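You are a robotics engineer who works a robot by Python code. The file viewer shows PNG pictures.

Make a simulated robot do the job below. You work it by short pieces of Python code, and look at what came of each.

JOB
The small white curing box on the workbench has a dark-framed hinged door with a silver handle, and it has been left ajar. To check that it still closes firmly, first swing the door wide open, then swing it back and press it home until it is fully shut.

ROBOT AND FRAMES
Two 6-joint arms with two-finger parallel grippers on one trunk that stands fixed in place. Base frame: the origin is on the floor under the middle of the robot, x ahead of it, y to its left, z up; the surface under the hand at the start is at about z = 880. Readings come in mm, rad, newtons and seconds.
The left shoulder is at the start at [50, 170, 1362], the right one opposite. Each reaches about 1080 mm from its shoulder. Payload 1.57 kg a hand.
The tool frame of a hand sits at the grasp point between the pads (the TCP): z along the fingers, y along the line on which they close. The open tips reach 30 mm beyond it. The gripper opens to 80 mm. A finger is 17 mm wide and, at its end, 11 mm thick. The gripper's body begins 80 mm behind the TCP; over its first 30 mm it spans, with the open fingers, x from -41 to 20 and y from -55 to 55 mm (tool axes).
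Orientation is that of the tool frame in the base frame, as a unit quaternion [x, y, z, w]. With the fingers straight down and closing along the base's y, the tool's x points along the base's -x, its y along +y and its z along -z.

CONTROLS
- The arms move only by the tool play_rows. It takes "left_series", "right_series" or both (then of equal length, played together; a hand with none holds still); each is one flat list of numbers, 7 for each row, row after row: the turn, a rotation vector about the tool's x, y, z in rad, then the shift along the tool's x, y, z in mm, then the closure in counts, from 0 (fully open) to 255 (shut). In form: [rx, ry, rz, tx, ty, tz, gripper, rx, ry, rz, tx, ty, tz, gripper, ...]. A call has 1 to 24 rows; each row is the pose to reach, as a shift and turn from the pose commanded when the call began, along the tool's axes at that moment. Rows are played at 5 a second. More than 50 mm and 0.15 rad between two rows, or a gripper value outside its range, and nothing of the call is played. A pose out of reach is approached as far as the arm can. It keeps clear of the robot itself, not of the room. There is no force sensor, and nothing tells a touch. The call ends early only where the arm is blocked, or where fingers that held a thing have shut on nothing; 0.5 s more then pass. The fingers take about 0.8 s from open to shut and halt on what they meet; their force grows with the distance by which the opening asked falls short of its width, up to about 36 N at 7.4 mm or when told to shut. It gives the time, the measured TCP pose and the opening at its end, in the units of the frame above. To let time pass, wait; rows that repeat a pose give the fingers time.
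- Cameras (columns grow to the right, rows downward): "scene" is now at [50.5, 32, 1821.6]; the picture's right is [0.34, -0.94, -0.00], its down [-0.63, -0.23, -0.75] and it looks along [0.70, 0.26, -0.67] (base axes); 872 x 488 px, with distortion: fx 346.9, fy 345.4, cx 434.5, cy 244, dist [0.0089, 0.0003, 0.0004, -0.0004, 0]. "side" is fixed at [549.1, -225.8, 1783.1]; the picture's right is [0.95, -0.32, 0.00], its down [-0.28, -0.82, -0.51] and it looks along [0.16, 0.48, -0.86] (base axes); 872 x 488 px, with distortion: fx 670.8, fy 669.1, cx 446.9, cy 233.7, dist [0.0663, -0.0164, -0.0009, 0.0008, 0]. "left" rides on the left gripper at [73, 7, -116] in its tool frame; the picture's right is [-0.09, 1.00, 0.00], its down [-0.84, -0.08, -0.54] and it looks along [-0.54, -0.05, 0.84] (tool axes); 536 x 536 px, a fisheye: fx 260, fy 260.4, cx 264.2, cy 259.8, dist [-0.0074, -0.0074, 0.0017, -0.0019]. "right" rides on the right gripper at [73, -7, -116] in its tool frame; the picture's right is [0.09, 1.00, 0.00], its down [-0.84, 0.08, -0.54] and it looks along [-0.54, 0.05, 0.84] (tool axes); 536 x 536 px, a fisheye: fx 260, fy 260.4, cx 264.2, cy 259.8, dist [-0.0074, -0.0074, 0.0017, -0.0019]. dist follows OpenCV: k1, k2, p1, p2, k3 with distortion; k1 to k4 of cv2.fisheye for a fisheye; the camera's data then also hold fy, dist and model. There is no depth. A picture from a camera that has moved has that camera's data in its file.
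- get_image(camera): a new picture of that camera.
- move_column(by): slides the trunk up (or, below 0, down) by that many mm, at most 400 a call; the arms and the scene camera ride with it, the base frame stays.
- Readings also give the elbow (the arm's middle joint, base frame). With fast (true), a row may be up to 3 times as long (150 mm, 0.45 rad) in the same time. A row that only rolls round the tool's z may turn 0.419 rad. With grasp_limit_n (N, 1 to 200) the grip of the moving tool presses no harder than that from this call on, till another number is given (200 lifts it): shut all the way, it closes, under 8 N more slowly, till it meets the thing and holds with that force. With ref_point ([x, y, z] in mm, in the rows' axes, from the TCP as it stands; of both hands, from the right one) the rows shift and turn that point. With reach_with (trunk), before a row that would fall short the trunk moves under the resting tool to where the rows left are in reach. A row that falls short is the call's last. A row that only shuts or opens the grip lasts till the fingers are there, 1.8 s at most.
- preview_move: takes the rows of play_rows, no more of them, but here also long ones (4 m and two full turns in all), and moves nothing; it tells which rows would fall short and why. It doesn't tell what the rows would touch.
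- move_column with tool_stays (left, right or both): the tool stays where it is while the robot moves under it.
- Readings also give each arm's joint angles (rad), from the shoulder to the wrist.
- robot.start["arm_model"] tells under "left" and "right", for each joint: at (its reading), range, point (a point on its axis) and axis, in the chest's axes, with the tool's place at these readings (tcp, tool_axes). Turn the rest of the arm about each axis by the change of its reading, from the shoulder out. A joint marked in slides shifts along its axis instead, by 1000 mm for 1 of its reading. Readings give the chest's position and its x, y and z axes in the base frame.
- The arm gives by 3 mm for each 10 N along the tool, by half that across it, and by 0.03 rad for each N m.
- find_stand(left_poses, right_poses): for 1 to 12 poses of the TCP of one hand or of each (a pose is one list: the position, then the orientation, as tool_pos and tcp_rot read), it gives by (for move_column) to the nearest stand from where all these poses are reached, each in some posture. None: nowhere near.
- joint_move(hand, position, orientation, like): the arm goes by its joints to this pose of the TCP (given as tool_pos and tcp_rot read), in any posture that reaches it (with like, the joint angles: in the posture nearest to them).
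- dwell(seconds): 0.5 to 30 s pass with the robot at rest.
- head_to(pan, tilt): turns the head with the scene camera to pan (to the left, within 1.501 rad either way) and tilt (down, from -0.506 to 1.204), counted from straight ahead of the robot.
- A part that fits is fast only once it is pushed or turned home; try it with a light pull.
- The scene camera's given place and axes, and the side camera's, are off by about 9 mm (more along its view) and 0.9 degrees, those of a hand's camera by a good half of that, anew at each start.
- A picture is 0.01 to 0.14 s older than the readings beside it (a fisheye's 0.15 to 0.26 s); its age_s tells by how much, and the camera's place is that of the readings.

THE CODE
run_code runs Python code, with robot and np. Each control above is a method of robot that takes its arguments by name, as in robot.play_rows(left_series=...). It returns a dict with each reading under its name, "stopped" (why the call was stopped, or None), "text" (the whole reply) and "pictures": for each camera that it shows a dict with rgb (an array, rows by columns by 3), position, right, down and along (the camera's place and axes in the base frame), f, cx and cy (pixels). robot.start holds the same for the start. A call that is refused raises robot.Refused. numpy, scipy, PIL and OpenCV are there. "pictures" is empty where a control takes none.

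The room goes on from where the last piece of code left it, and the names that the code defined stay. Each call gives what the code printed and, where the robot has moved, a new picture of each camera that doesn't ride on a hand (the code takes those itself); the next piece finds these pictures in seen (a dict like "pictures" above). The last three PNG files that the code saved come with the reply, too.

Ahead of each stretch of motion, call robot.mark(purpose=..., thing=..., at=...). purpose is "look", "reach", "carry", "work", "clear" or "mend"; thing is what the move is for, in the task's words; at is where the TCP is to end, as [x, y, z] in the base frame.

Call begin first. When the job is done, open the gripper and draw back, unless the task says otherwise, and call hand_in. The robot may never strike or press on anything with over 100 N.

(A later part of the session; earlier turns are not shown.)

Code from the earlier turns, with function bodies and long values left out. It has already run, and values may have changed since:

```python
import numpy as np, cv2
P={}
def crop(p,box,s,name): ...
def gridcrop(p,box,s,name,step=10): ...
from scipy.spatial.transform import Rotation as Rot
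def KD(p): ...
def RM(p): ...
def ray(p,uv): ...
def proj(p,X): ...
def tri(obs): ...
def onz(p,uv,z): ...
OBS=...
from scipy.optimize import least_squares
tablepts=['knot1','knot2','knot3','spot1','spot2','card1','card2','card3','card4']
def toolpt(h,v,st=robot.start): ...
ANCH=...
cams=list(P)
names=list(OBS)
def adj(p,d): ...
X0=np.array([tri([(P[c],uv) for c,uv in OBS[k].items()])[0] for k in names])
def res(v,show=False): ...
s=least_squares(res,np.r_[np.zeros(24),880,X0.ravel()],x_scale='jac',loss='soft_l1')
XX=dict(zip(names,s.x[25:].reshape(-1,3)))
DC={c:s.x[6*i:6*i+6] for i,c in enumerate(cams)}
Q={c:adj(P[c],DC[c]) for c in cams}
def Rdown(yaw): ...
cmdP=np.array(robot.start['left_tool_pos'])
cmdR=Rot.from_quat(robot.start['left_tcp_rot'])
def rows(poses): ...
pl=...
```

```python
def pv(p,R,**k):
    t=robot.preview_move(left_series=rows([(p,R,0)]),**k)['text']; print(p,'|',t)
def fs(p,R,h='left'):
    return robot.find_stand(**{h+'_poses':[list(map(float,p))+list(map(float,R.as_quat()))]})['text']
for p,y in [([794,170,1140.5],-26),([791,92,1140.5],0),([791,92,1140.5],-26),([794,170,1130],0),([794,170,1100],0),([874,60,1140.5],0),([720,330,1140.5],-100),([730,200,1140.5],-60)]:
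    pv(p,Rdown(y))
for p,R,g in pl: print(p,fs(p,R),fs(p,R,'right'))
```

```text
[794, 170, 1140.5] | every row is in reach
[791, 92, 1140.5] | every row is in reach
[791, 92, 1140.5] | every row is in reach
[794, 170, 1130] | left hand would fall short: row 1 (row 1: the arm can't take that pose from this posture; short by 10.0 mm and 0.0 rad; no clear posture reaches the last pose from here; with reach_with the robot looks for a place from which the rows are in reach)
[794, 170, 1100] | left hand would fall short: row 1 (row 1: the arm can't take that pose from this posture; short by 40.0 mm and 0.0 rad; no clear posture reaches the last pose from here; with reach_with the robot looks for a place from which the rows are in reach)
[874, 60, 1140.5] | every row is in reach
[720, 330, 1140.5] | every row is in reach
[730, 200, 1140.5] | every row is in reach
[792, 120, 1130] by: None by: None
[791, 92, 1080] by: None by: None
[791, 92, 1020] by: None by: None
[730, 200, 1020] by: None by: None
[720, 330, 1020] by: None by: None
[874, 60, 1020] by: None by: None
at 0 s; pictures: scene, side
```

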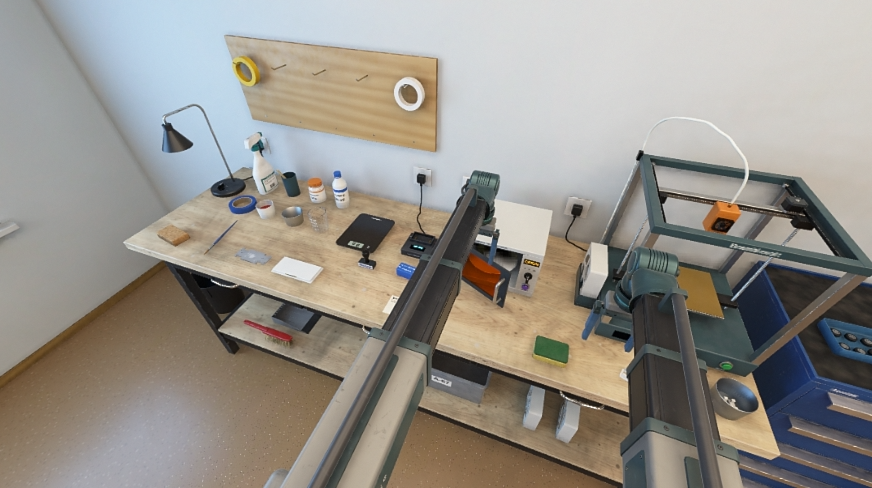

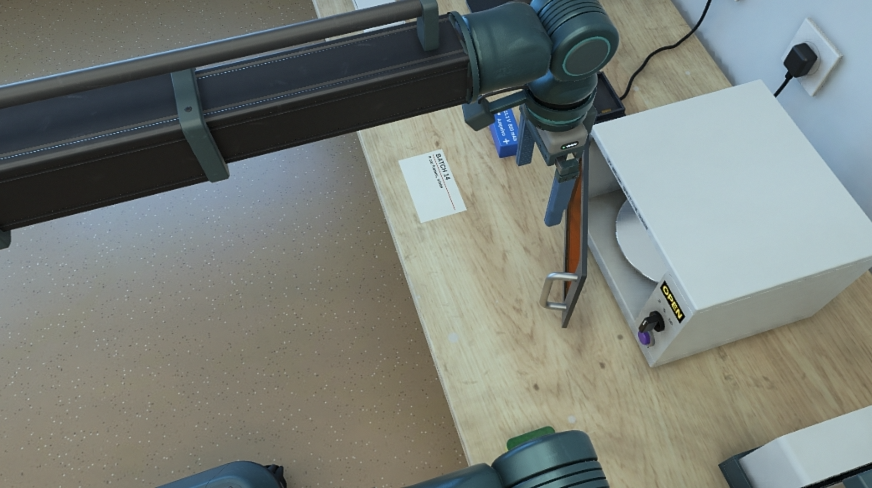

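```python
def play(poses,**k):
    global cmdP,cmdR,last
    r=robot.play_rows(left_series=rows(poses),**k); last=r
    cmdP=np.array(poses[-1][0],float);cmdR=poses[-1][1]
    print('stopped',r['stopped'],'| cmd',cmdP,'meas',r['left_tool_pos'],'err(tool)',cmdR.inv().apply(np.array(r['left_tool_pos'])-cmdP),'rot err mrad',(cmdR.inv()*Rot.from_quat(r['left_tcp_rot'])).as_rotvec()*1000,'grip',r['left_grip_width'])
    return r
def ease(n): 
    t=np.arange(1,n+1)/n; return t*t*(3-2*t)
tgt=np.array([791.2,91.7,1140.5]); p0=cmdP.copy()
robot.mark(purpose='reach',thing='silver handle of the curing box door',at=[791.2,91.7,1018])
r=play([(p0+(tgt-p0)*u,Rdown(-25.6*u),128*min(1,(i+1)/3)) for i,u in enumerate(ease(6))])
print(r['text'])
def snap():
    return {c:robot.get_image(camera=c)['pictures'][c] for c in cams}
P1=snap(); S1=r
gridcrop(P1['left'],(130,130,440,370),4,'a.png')
gridcrop(P1['side'],(520,100,700,380),4,'b.png')
gridcrop(P1['right'],(310,210,530,400),5,'c.png')
```

```text
stopped None | cmd [ 791.2   91.7 1140.5] meas [788.2, 92.7, 1140.6] err(tool) [ 3.14 -0.39 -0.1 ] rot err mrad [-5.85  1.33  4.85] grip 40.2
time: 2.4
left_tool_pos: [788.2, 92.7, 1140.6]
left_tcp_rot: [0.224, 0.975, 0.003, 0.0]
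left_grip_width: 40.2
left_joint angles: [-0.106, 0.0, 0.15, 0.192, -0.005, -1.569, -0.346]
left_elbow: [688.1, 103.1, 1362.9]
right_tool_pos: [629.9, -182.9, 1140.9]
right_tcp_rot: [-0.001, 1.0, 0.001, -0.001]
right_grip_width: 80.0
right_joint angles: [0.021, 0.0, 0.089, 0.089, 0.0, -1.571, -0.021]
right_elbow: [527.6, -179.2, 1361.4]
left joints allow a turn about the tool's z of: [2.618, -3.316]
trunk travel left (down, up): [-867.0, 103.0]
chest position: [1.3, 1.0, 1361.3]
chest axes: [[1.0, 0.0, -0.0016], [0.0, 1.0, 0.0001], [0.0016, -0.0001, 1.0]]
head pan, tilt: [0.351, 0.728]
at 2 s; pictures: scene, side, a.png, b.png, c.png
```

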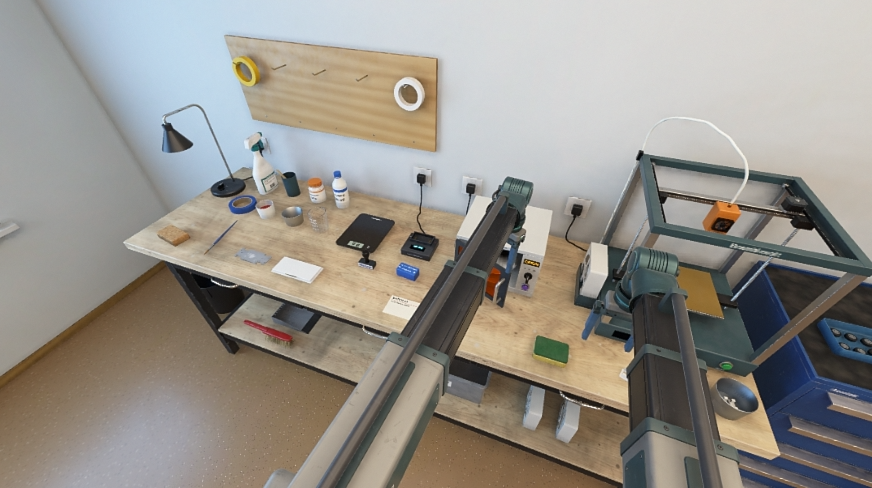

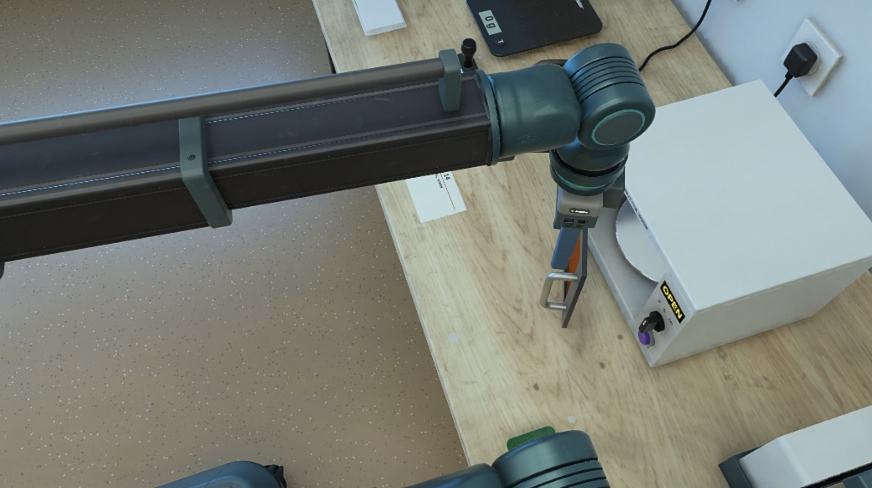

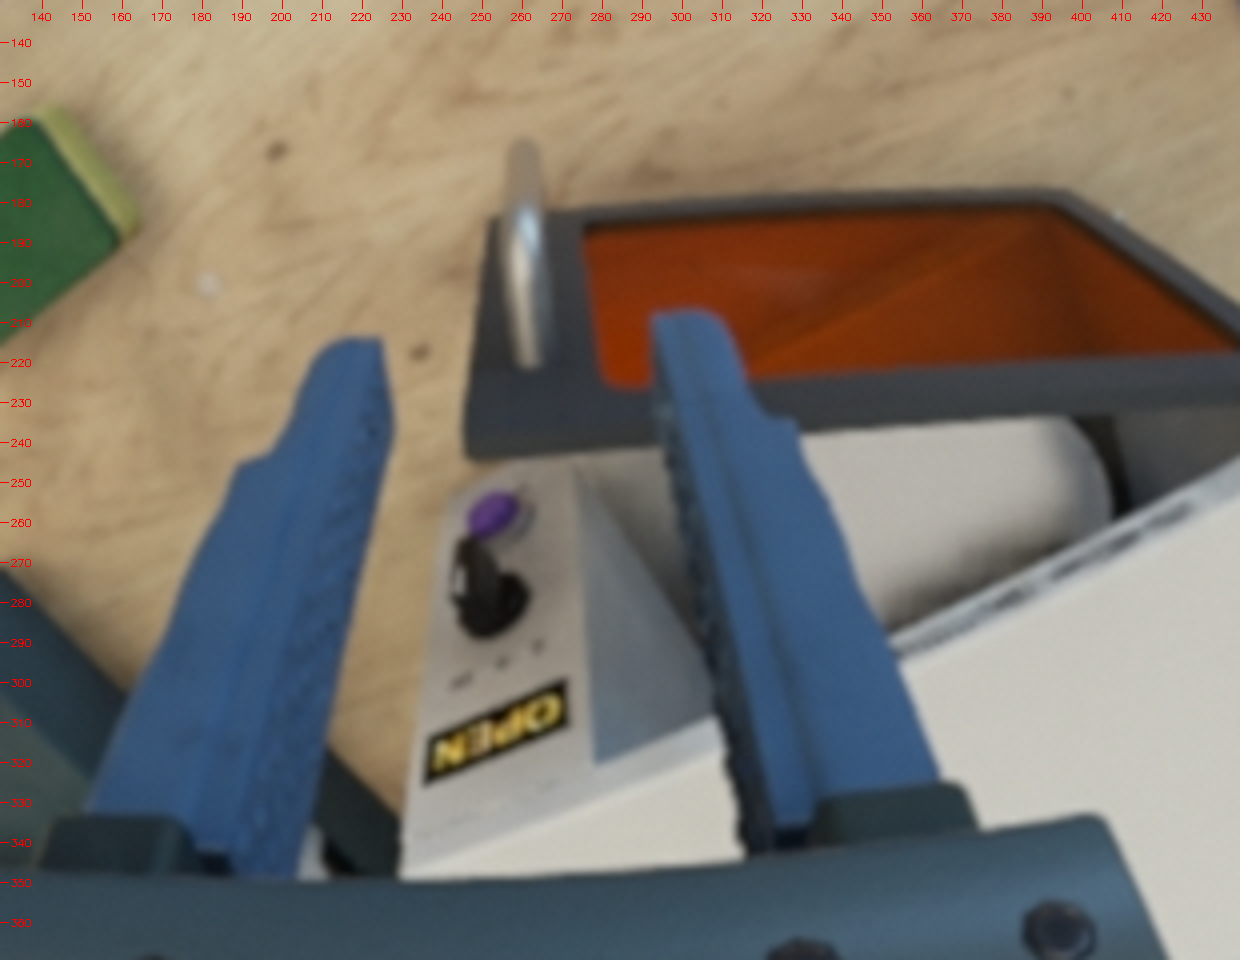

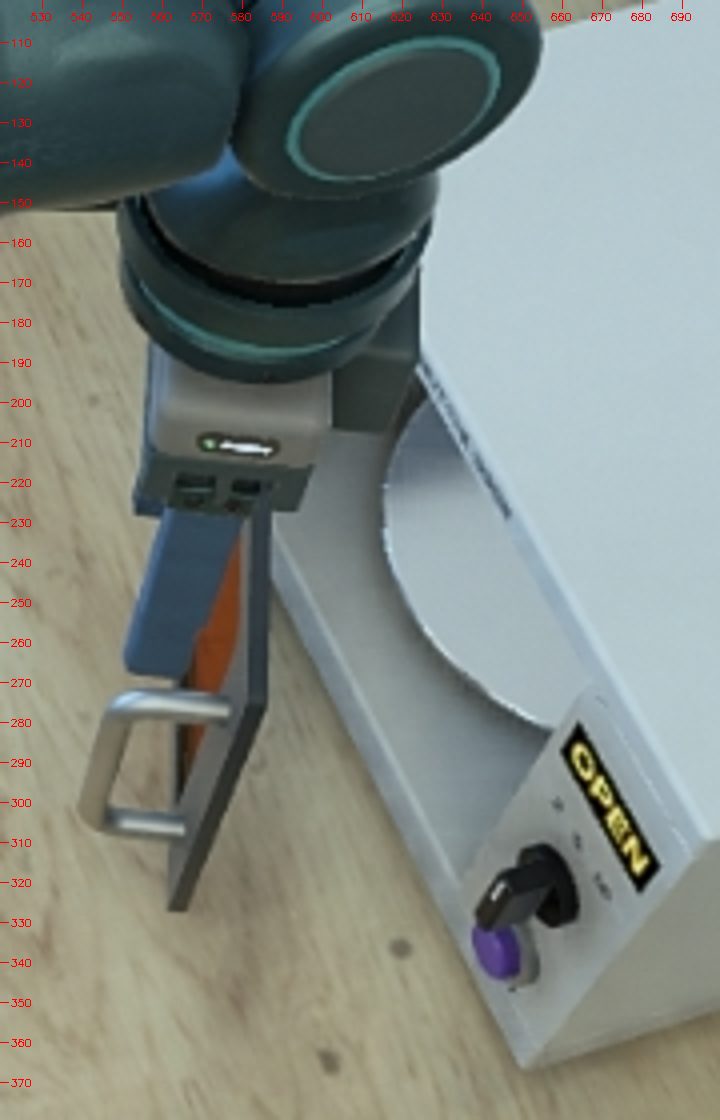

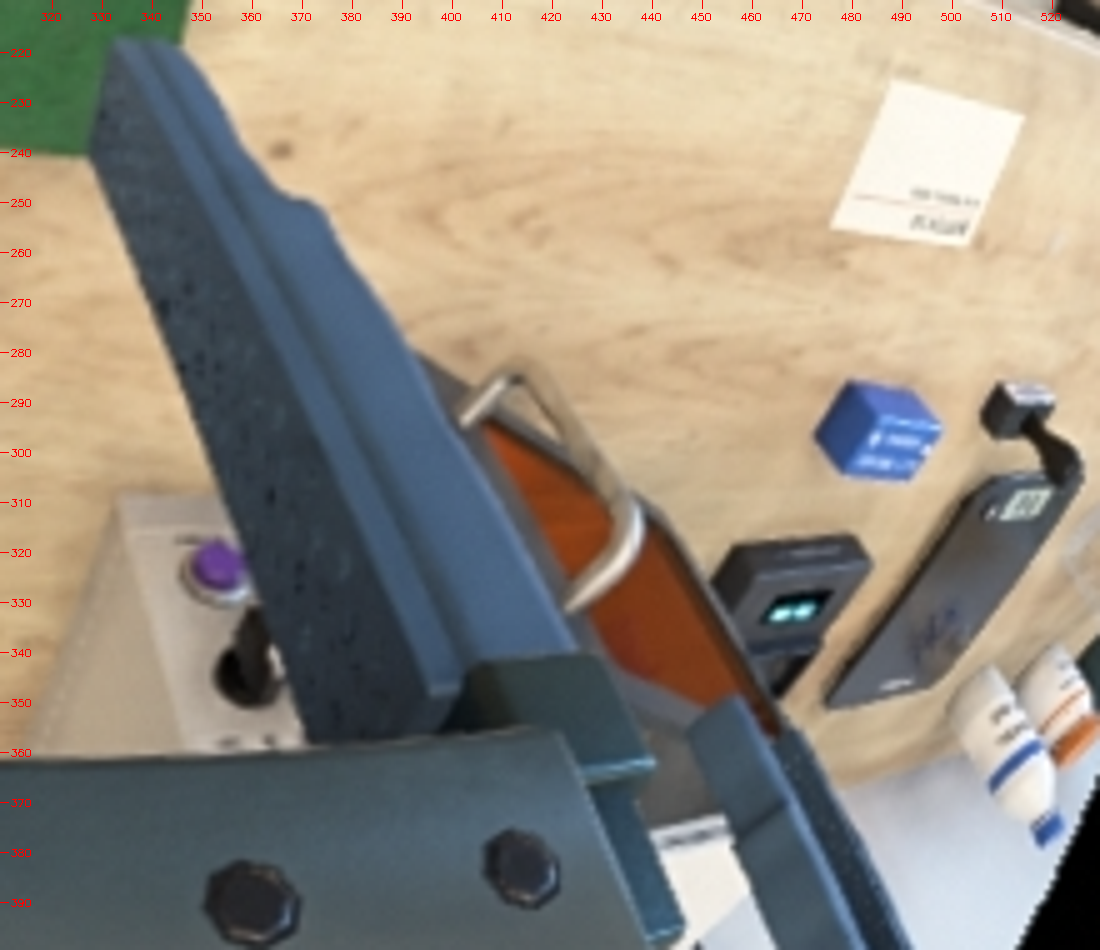

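```python
gridcrop(P1['left'],(370,150,520,280),8,'a.png')
gridcrop(P1['left'],(0,0,536,400),2,'b.png',20)
gridcrop(P1['scene'],(430,180,570,320),8,'c.png')
r=robot.get_image(camera='left'); print(r['text'])
```

```text
taken
at 2 s; pictures: a.png, b.png, c.png
```

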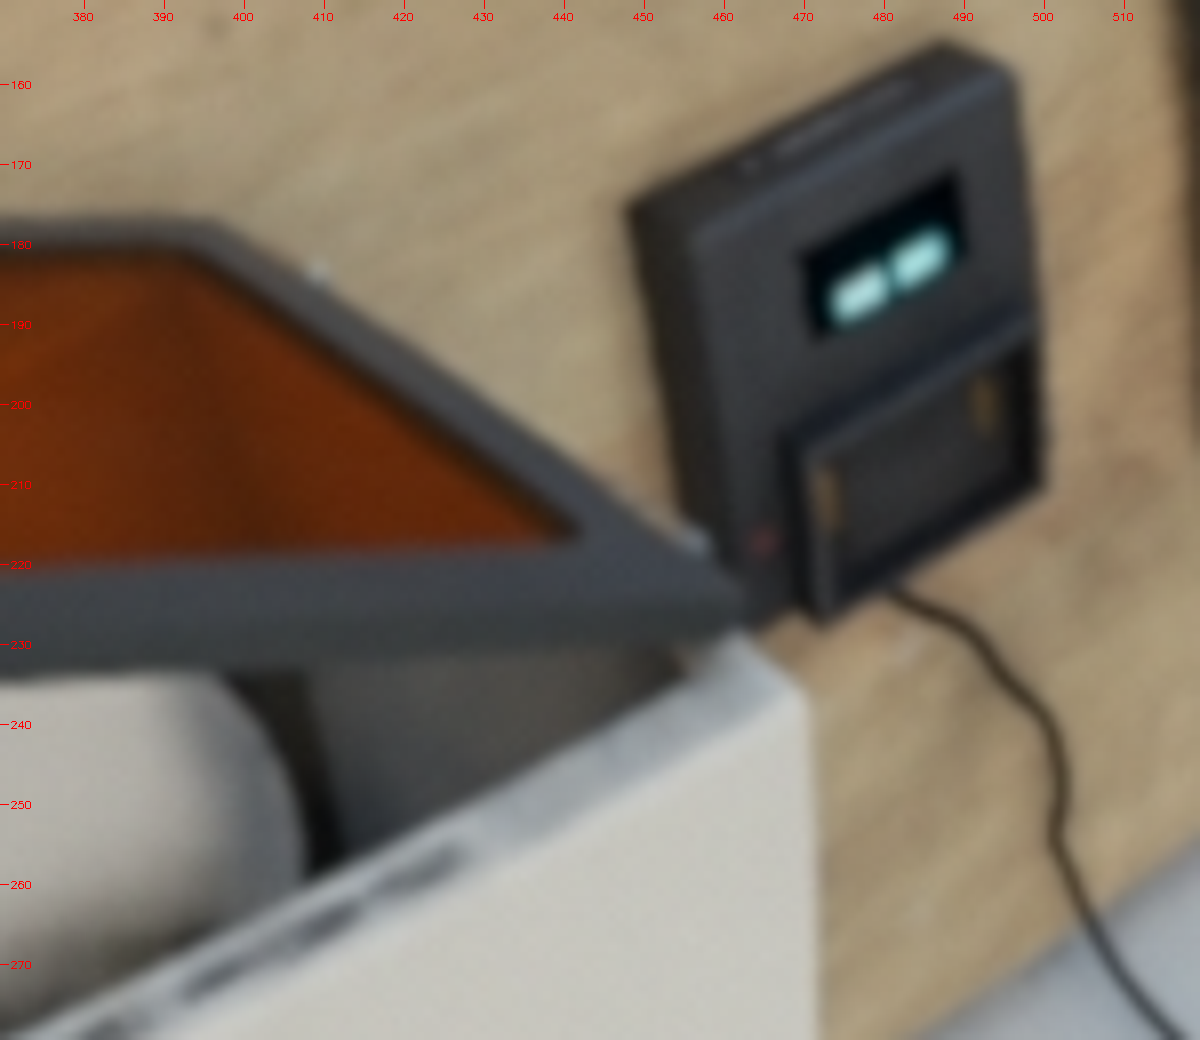

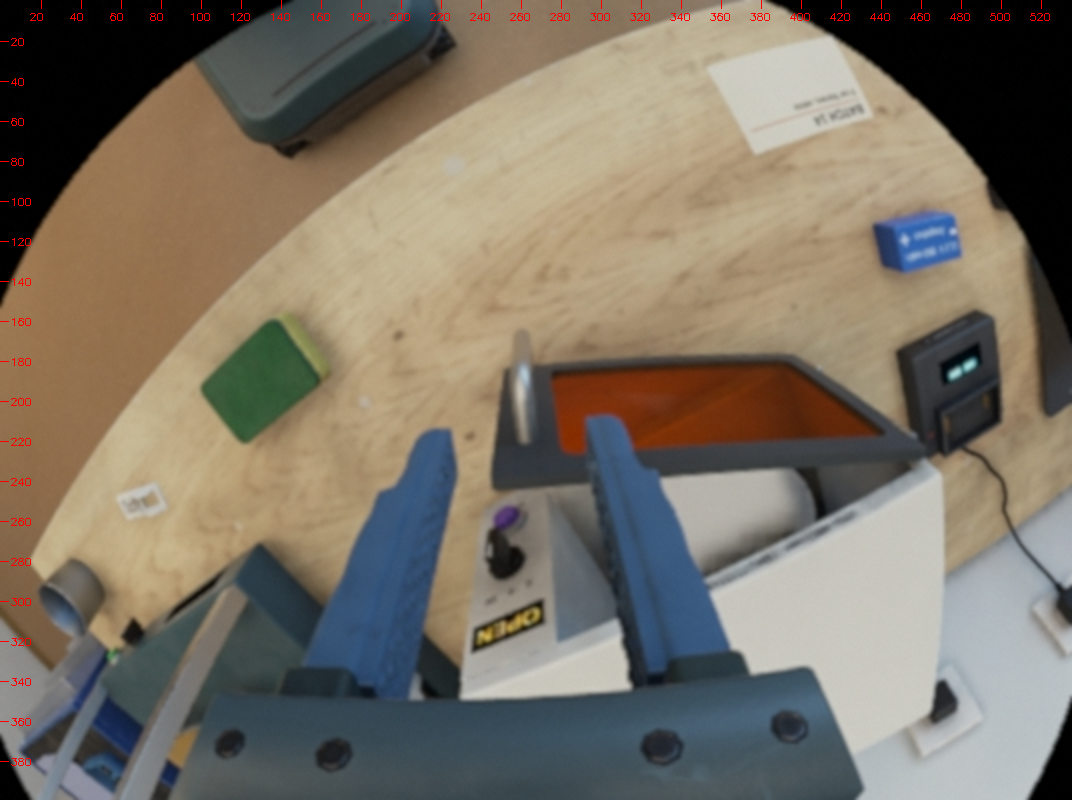

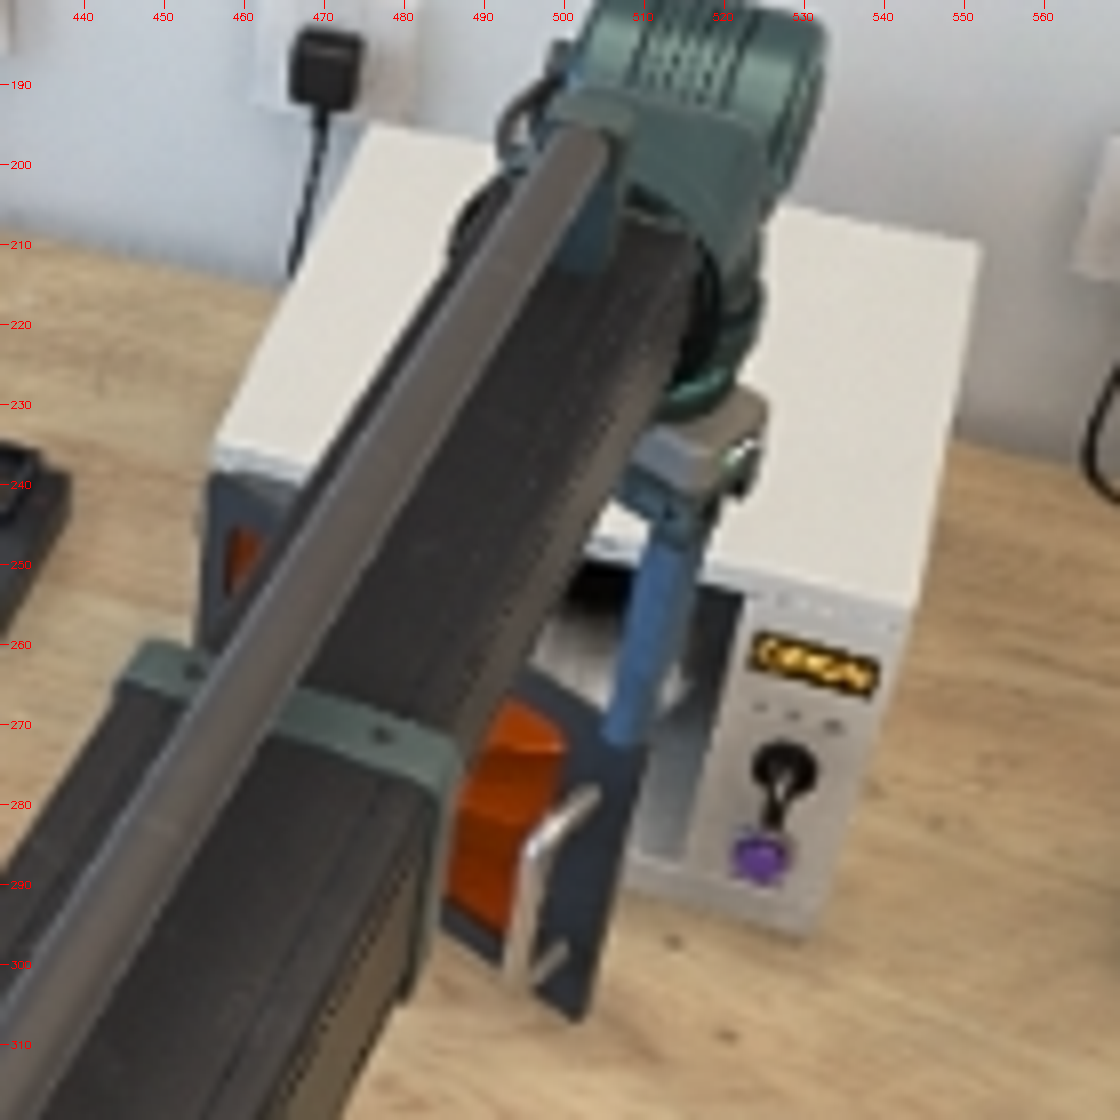

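```python
V=dict(P); V['left1']=P1['left']
add={'door_top_outer':(245.7,237),'door_bot_outer':(252,183.3),'handle_top_corner':(260.7,187),'handle_top_root':(261.8,219.5),
'box_top_FL':(470,236),'knot2':(234.3,217.5),'knot3':(198.7,167),'spot1':(226.7,82.3),'spot2':(181.6,200.5),
'card1':(377,76.3),'card2':(352.8,33.5),'card3':(416.5,18.5),'card4':(436,57.5),'purple':(252,257),'box_top_FR':(229.3,348.5)}
for k,uv in add.items(): OBS[k]['left1']=uv
OBS['box_top_FL']['scene']=(456.3,235)
OBS['door_top_inner']={'left':(144,240.3),'left1':(245.7,244),'side':(586,276)}
OBS['box_top_BL']={'scene':(475.7,195),'side':(761,79.5),'left1':(465,358)}
OBS['win_top_h']={'left':(341.7,284.7),'left1':(442.3,216.7),'scene':(458,245)}
OBS['win_bot_f']={'left':(206.5,192.5),'left1':(274.8,185.7)}
OBS['opening_TL']={'left':(348.7,306),'left1':(455.7,234.5),'side':(592.5,137.5)}
OBS['opening_TR']={'left1':(278,320.5),'side':(665,272),'scene':(522.5,253.7)}
names=list(OBS)
def adjc(p,d):
    q=dict(p); M=RM(p); M2=Rot.from_rotvec(d[3:]).as_matrix()@M
    q['position']=p['position']+M.T@d[:3]; q['right'],q['down'],q['along']=M2
    return q
base=lambda v:v.rstrip('0123456789')
X0=np.array([tri([(V[c],uv) for c,uv in OBS[k].items()])[0] for k in names])
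def getQ(v):
    D={c:v[6*i:6*i+6] for i,c in enumerate(cams)}
    Q={c:adjc(V[c],D[base(c)]) for c in V}
    Q['left']['position']=Q['left']['position']+v[25:28]
    return D,Q
def res(v,show=False):
    D,Q=getQ(v); X=v[28:].reshape(-1,3); r=list(v[25:28]/1.0)
    for i,c in enumerate(cams):
        s=1 if c in('scene','side') else .55
        r+=list(D[c][:3]/(np.array([6,6,10])*s))+list(D[c][3:]/(0.011*s))
    for k,x in zip(names,X):
        for c,uv in OBS[k].items():
            e=(proj(Q[c],x)[0]-uv); r+=list(e/(1.5 if 'handle' in k else 0.6))
            if show and np.abs(e).max()>1: print(k,c,e)
        if k in tablepts: r.append((x[2]-v[24])/0.7)
    r.append((v[24]-880)/6)
    for c,x,uv in ANCH:
        e=proj(Q[c],x+(v[25:28] if c=='left' else 0))[0]-uv; r+=list(e/2.)
    return np.array(r)
s=least_squares(res,np.r_[np.zeros(24),880,0,0,0,X0.ravel()],x_scale='jac',loss='soft_l1')
res(s.x,True)
print(s.x[:24].reshape(4,6)*[1,1,1,57.3,57.3,57.3],s.x[24:28])
XX=dict(zip(names,s.x[28:].reshape(-1,3)))
for k in names: print(k,XX[k])
DC,Q=getQ(s.x)
zt=XX['door_top_inner'][2]
print('door hinge-side top outer/inner',onz(Q['left1'],(463,224),zt),onz(Q['left1'],(463.5,228.3),zt),'bottom',onz(Q['left1'],(396.5,176.7),XX['door_bot_outer'][2]))
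for z in (1040,1045,1050,1055): print(onz(Q['left1'],(456.3,217),z))
for z in (925,930,935,940,945): print(onz(Q['left1'],(409.2,183.7),z))
```

```text
door_top_outer scene [-0.52  1.26]
handle_top_corner right [-0.02  1.37]
handle_top_corner left1 [ 0.06 -1.12]
handle_bot_corner right [ 0.97 -1.82]
handle_top_root left1 [1.04 0.02]
opening_TL left [-1.05 -0.17]
opening_TR side [ 0.59 -2.6 ]
[[-0.42 -1.86 22.94 -0.28 -0.64 -0.06]
 [-1.98  0.28  2.8   0.36  0.2   0.03]
 [ 2.57  6.06  0.27  0.07 -0.17  0.12]
 [-0.74  3.38  4.81  0.22  0.07 -0.71]] [878.16  -3.54  -0.75   0.59]
door_top_outer [ 809.8    64.57 1066.94]
door_bot_outer [809.07  64.28 908.85]
handle_top_corner [ 788.58   91.82 1026.73]
handle_bot_corner [789.25  89.83 946.08]
handle_top_root [ 815.98   77.51 1033.99]
handle_bot_root [814.72  77.66 946.03]
box_top_FR [ 908.28  -21.19 1081.72]
box_bot_FR [909.77 -19.16 883.72]
box_top_FL [ 907.4   256.21 1083.83]
knot1 [890.88  35.36 878.17]
knot2 [848.91   5.26 878.05]
card1 [756.21 306.63 878.3 ]
card2 [680.57 306.8  878.11]
card3 [681.29 434.71 878.19]
card4 [756.59 434.08 878.23]
knot3 [750.24   5.36 878.08]
spot1 [666.48 109.26 878.19]
spot2 [778.12 -50.08 878.14]
purple [898.63   8.86 930.83]
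door_top_inner [ 815.16   61.73 1068.06]
box_top_BL [1153.88  252.65 1086.99]
win_top_h [ 896.27  244.92 1049.81]
win_bot_f [822.15  92.01 928.81]
opening_TL [ 909.52  248.05 1068.89]
opening_TR [ 907.14   40.02 1068.13]
door hinge-side top outer/inner [ 903.09  259.54 1068.06] [ 908.59  259.58 1068.06] bottom [900.46 258.29 908.85]
[ 914.14  269.96 1040.  ]
[ 909.95  266.73 1045.  ]
[ 905.76  263.5  1050.  ]
[ 901.57  260.27 1055.  ]
[911.94 268.74 925.  ]
[909.23 266.64 930.  ]
[906.52 264.54 935.  ]
[903.81 262.44 940.  ]
[901.09 260.35 945.  ]
at 2 s; pictures: none, as the robot has not moved
```

```python
robot.mark(purpose='reach',thing='silver handle of the curing box door',at=[788.5,92,1018.5])
r=robot.move_column(by=-122); print(r['text'])
cmdP=np.array([788.2,92.3,1018.5])
P2=snap(); S2=r
gridcrop(P2['left'],(130,130,440,370),4,'a.png')
gridcrop(P2['side'],(500,180,700,380),5,'b.png')
gridcrop(P2['right'],(310,210,530,400),5,'c.png')
```

```text
time: 4.3
left_tool_pos: [789.5, 93.6, 1018.1]
left_tcp_rot: [0.224, 0.975, 0.003, 0.0]
left_grip_width: 40.2
left_joint angles: [-0.106, 0.0, 0.15, 0.192, -0.005, -1.569, -0.346]
left_elbow: [689.5, 101.7, 1239.5]
right_tool_pos: [630.6, -183.2, 1019.9]
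right_tcp_rot: [-0.001, 1.0, 0.001, -0.001]
right_grip_width: 80.0
right_joint angles: [0.023, 0.0, 0.089, 0.089, 0.0, -1.571, -0.023]
right_elbow: [528.0, -184.7, 1240.4]
trunk travel left (down, up): [-745.0, 225.0]
chest position: [1.1, -0.3, 1239.5]
chest axes: [[1.0, 0.0, -0.0014], [0.0, 1.0, 0.0001], [0.0014, -0.0001, 1.0]]
head pan, tilt: [0.351, 0.728]
at 4 s; pictures: scene, side, a.png, b.png, c.png
```

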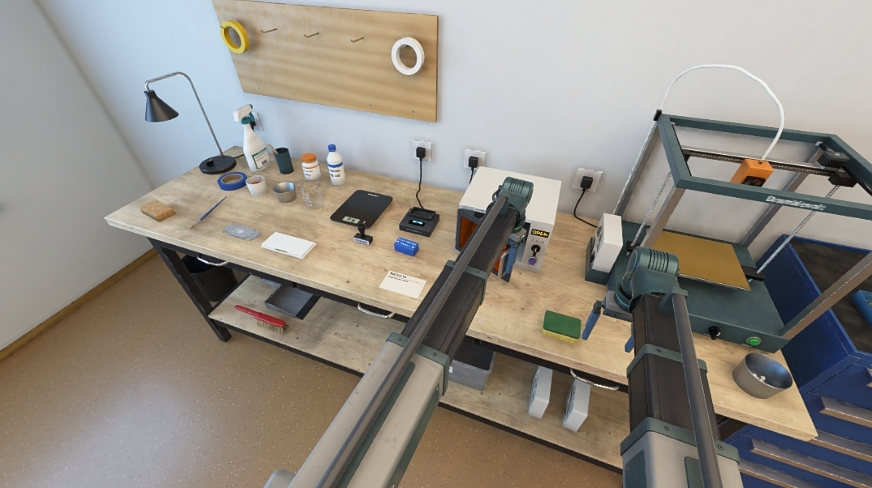

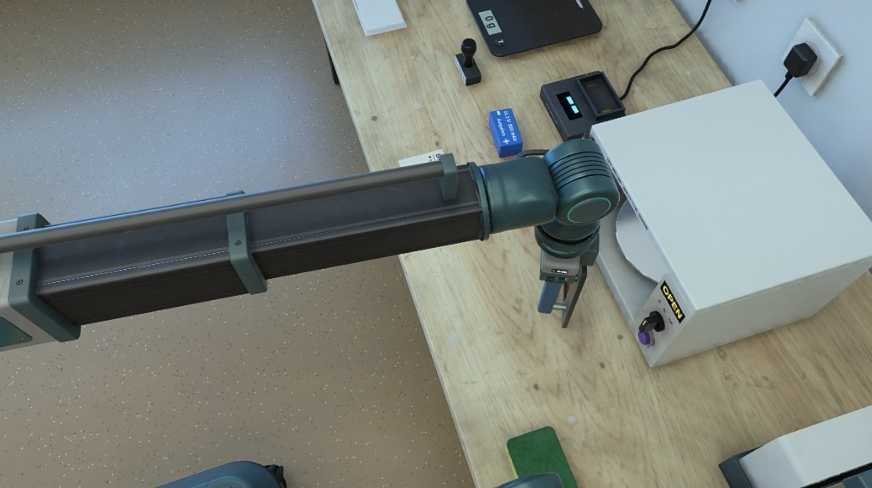

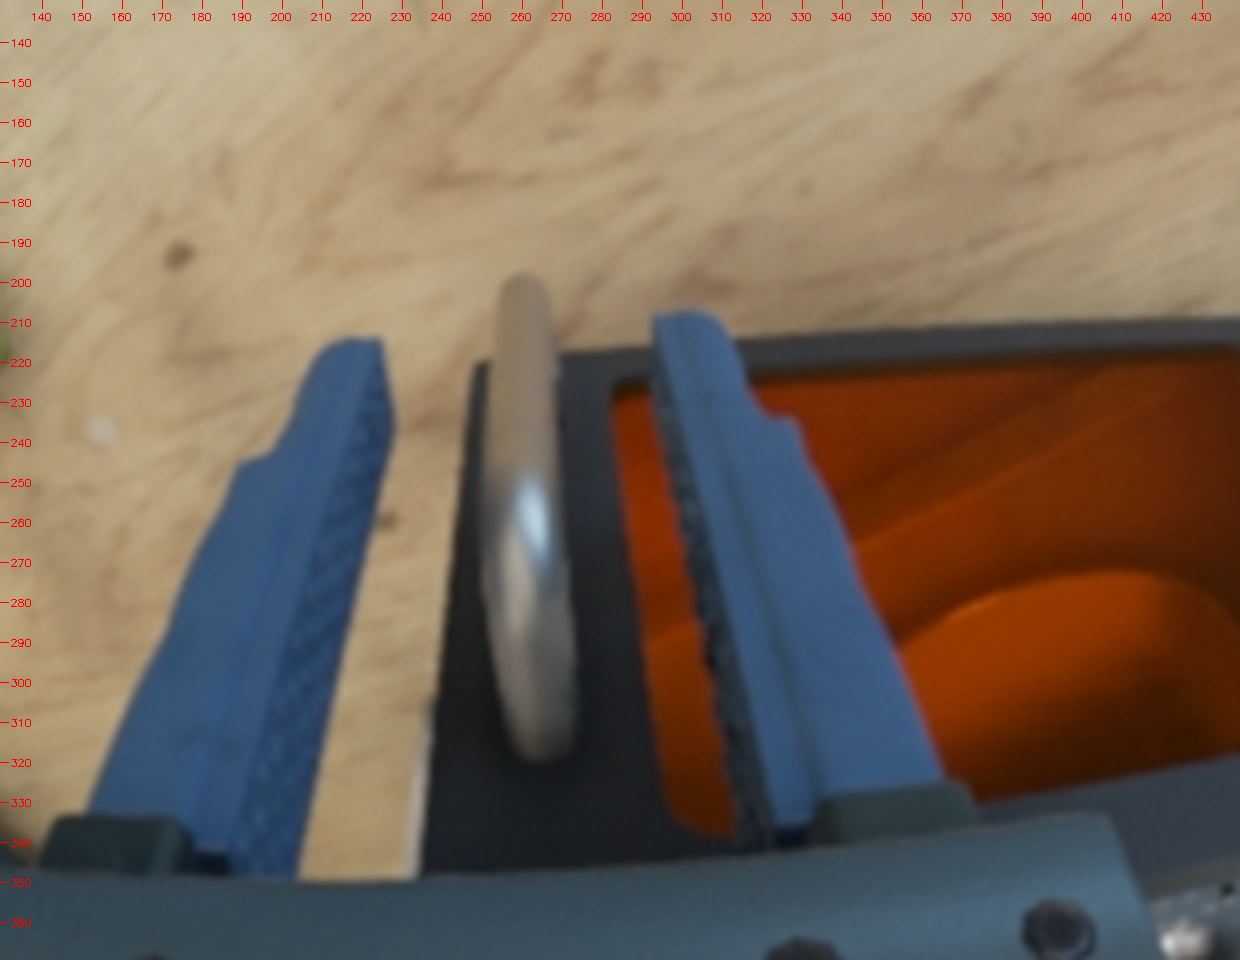

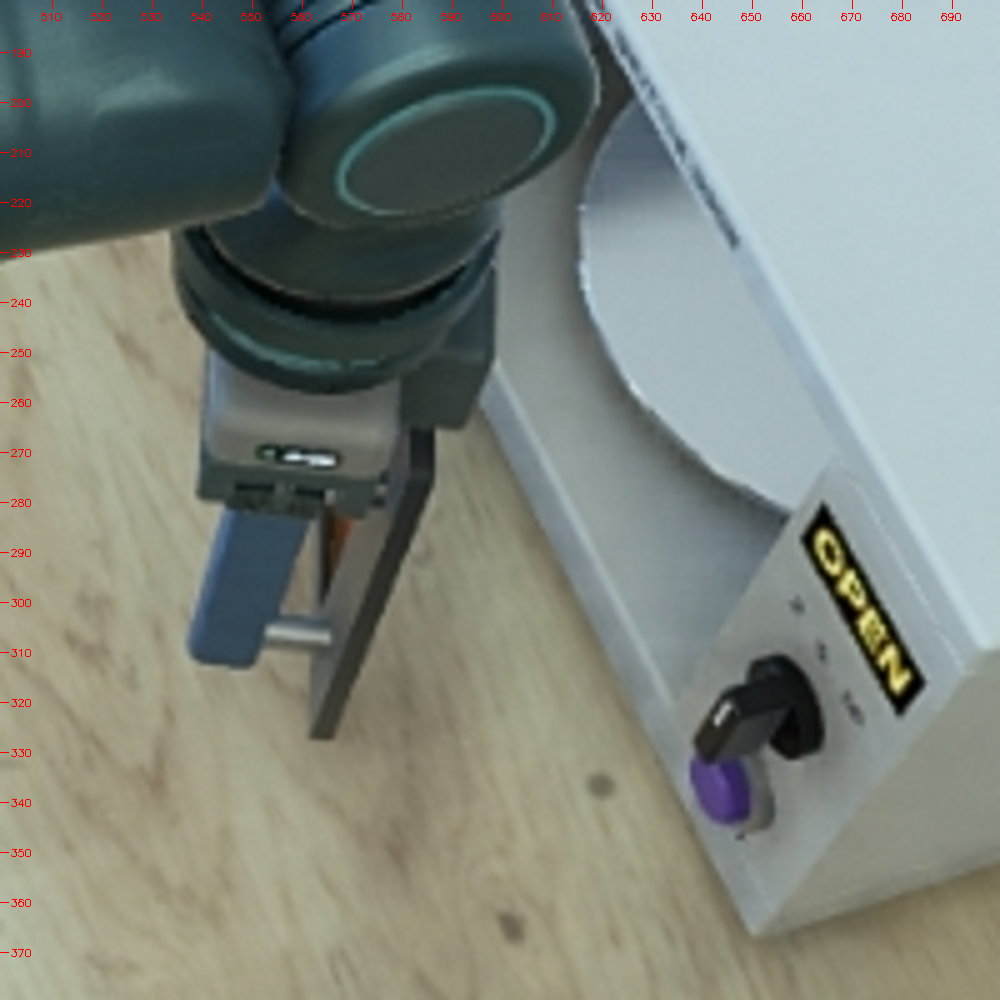

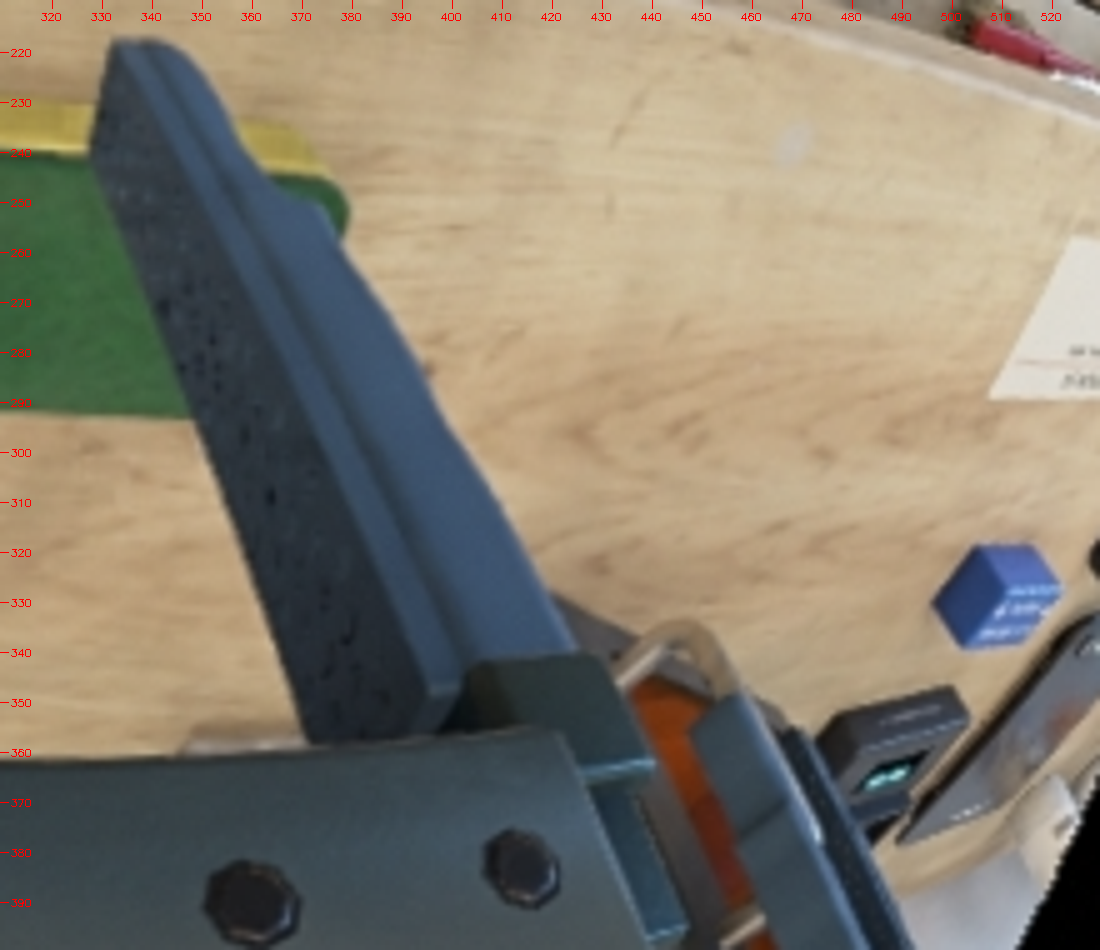

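```python
cmdP=np.array([788.2,92.5,1018.5])
g=cmdP+cmdR.apply([-2.0,0,0])
robot.mark(purpose='reach',thing='silver handle of the curing box door',at=list(map(float,g)))
r=play([(g,Rdown(-25.6),255)],grasp_limit_n=20); print(r['text'])
P3=snap(); S3=r
gridcrop(P3['left'],(130,130,440,370),4,'a.png')
gridcrop(P3['side'],(500,180,700,380),5,'b.png')
H=np.array([904,257,1018.5]); G0=g.copy(); A0=25.6
def arc(a,H_=None,dr=0):
    H_=H if H_ is None else H_
    return H_+Rot.from_euler('z',-(a-A0),degrees=True).apply(G0-H_),Rdown(-a)
print(robot.preview_move(left_series=rows([(*arc(a),255) for a in list(range(30,115,8))+[80,50,20,0,-2]]))['text'])
for a in (0,60,80,90,100): print(a,arc(a)[0])
```

```text
stopped None | cmd [ 790.     91.64 1018.5 ] meas [790.8, 91.6, 1018.1] err(tool) [-0.73  0.31  0.4 ] rot err mrad [ 1.95 -0.44  4.85] grip 16.2
time: 5.4
left_tool_pos: [790.8, 91.6, 1018.1]
left_tcp_rot: [0.224, 0.975, -0.001, 0.0]
left_grip_width: 16.2
left_joint angles: [-0.105, 0.0, 0.152, 0.192, 0.002, -1.569, -0.347]
left_elbow: [687.7, 102.9, 1239.1]
right_tool_pos: [630.8, -183.1, 1019.8]
right_tcp_rot: [-0.001, 1.0, 0.001, -0.001]
right_grip_width: 80.0
right_joint angles: [0.023, 0.0, 0.089, 0.089, 0.0, -1.571, -0.023]
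right_elbow: [528.0, -184.7, 1240.4]
left joints allow a turn about the tool's z of: [2.618, -3.316]
trunk travel left (down, up): [-745.0, 225.0]
chest position: [1.3, -0.2, 1239.5]
chest axes: [[1.0, 0.0, -0.0015], [0.0, 1.0, 0.0], [0.0015, 0.0, 1.0]]
head pan, tilt: [0.351, 0.728]
every row is in reach
0 [ 872.65   58.61 1018.5 ]
60 [ 716.51  184.96 1018.5 ]
80 [ 703.18  253.43 1018.5 ]
90 [ 705.61  288.35 1018.5 ]
100 [ 714.07  322.33 1018.5 ]
at 6 s; pictures: scene, side, a.png, b.png
```

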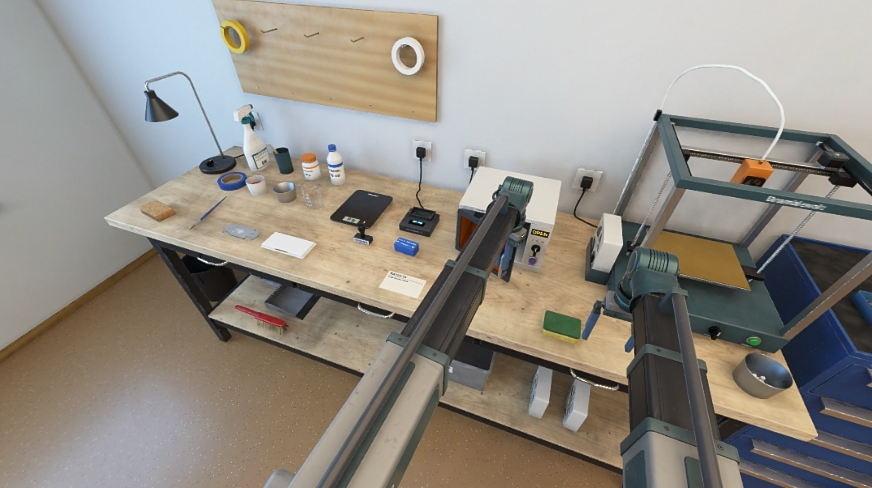

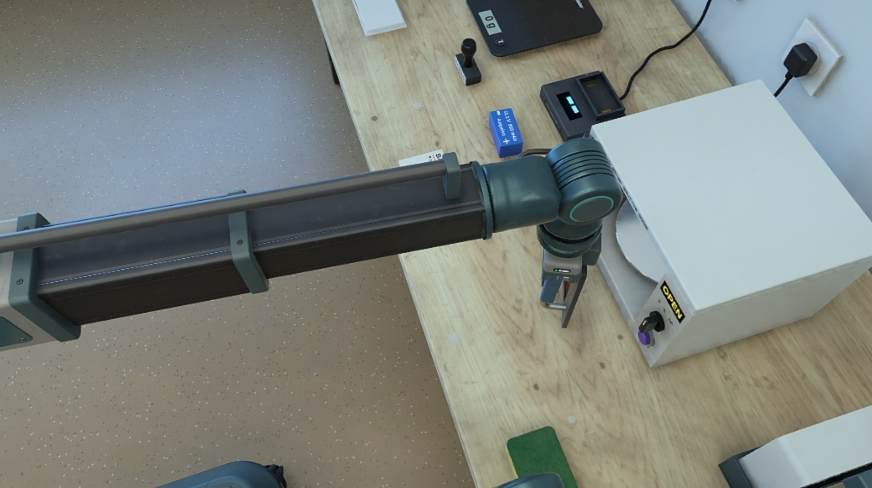

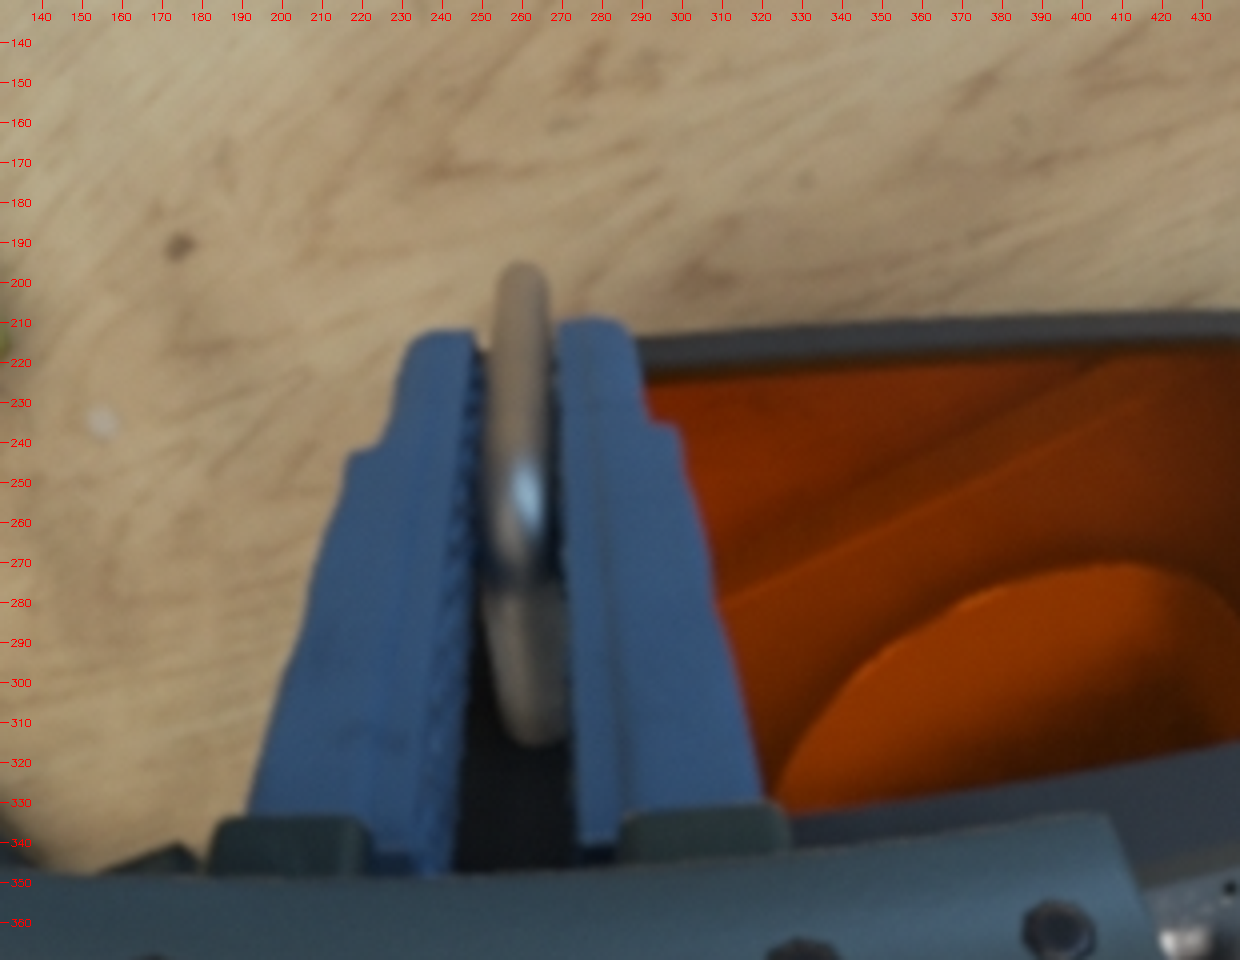

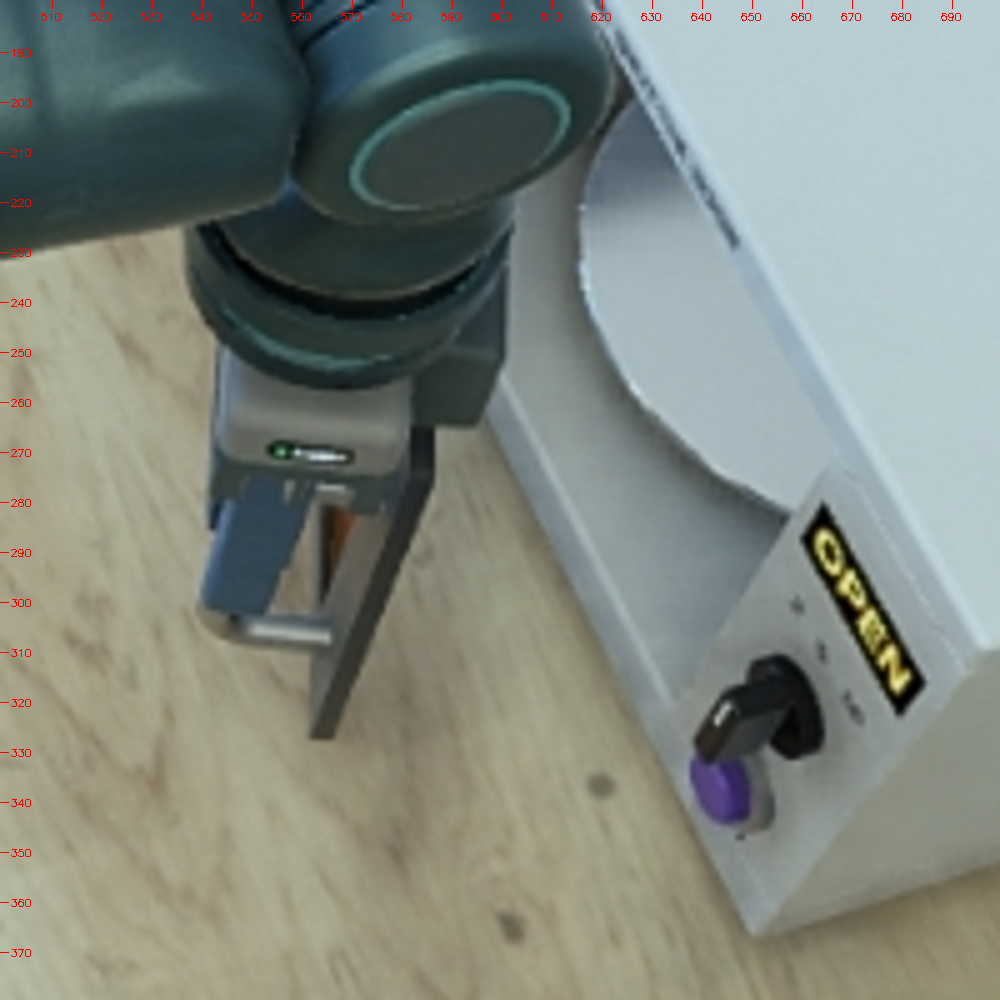

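```python
P3=snap()
r=robot.get_image(camera='left'); print({k:v for k,v in r.items() if k!='pictures'})
r=robot.preview_move(left_series=rows([(*arc(30),255)])); print({k:v for k,v in r.items() if k!='pictures'})
gridcrop(P3['left'],(130,130,440,370),4,'a.png')
```

```text
{'stopped': None, 'text': 'taken', 'taken': ''}
{'stopped': None, 'text': 'every row is in reach', 'every row is in reach': ''}
at 6 s; pictures: scene, side, a.png
```

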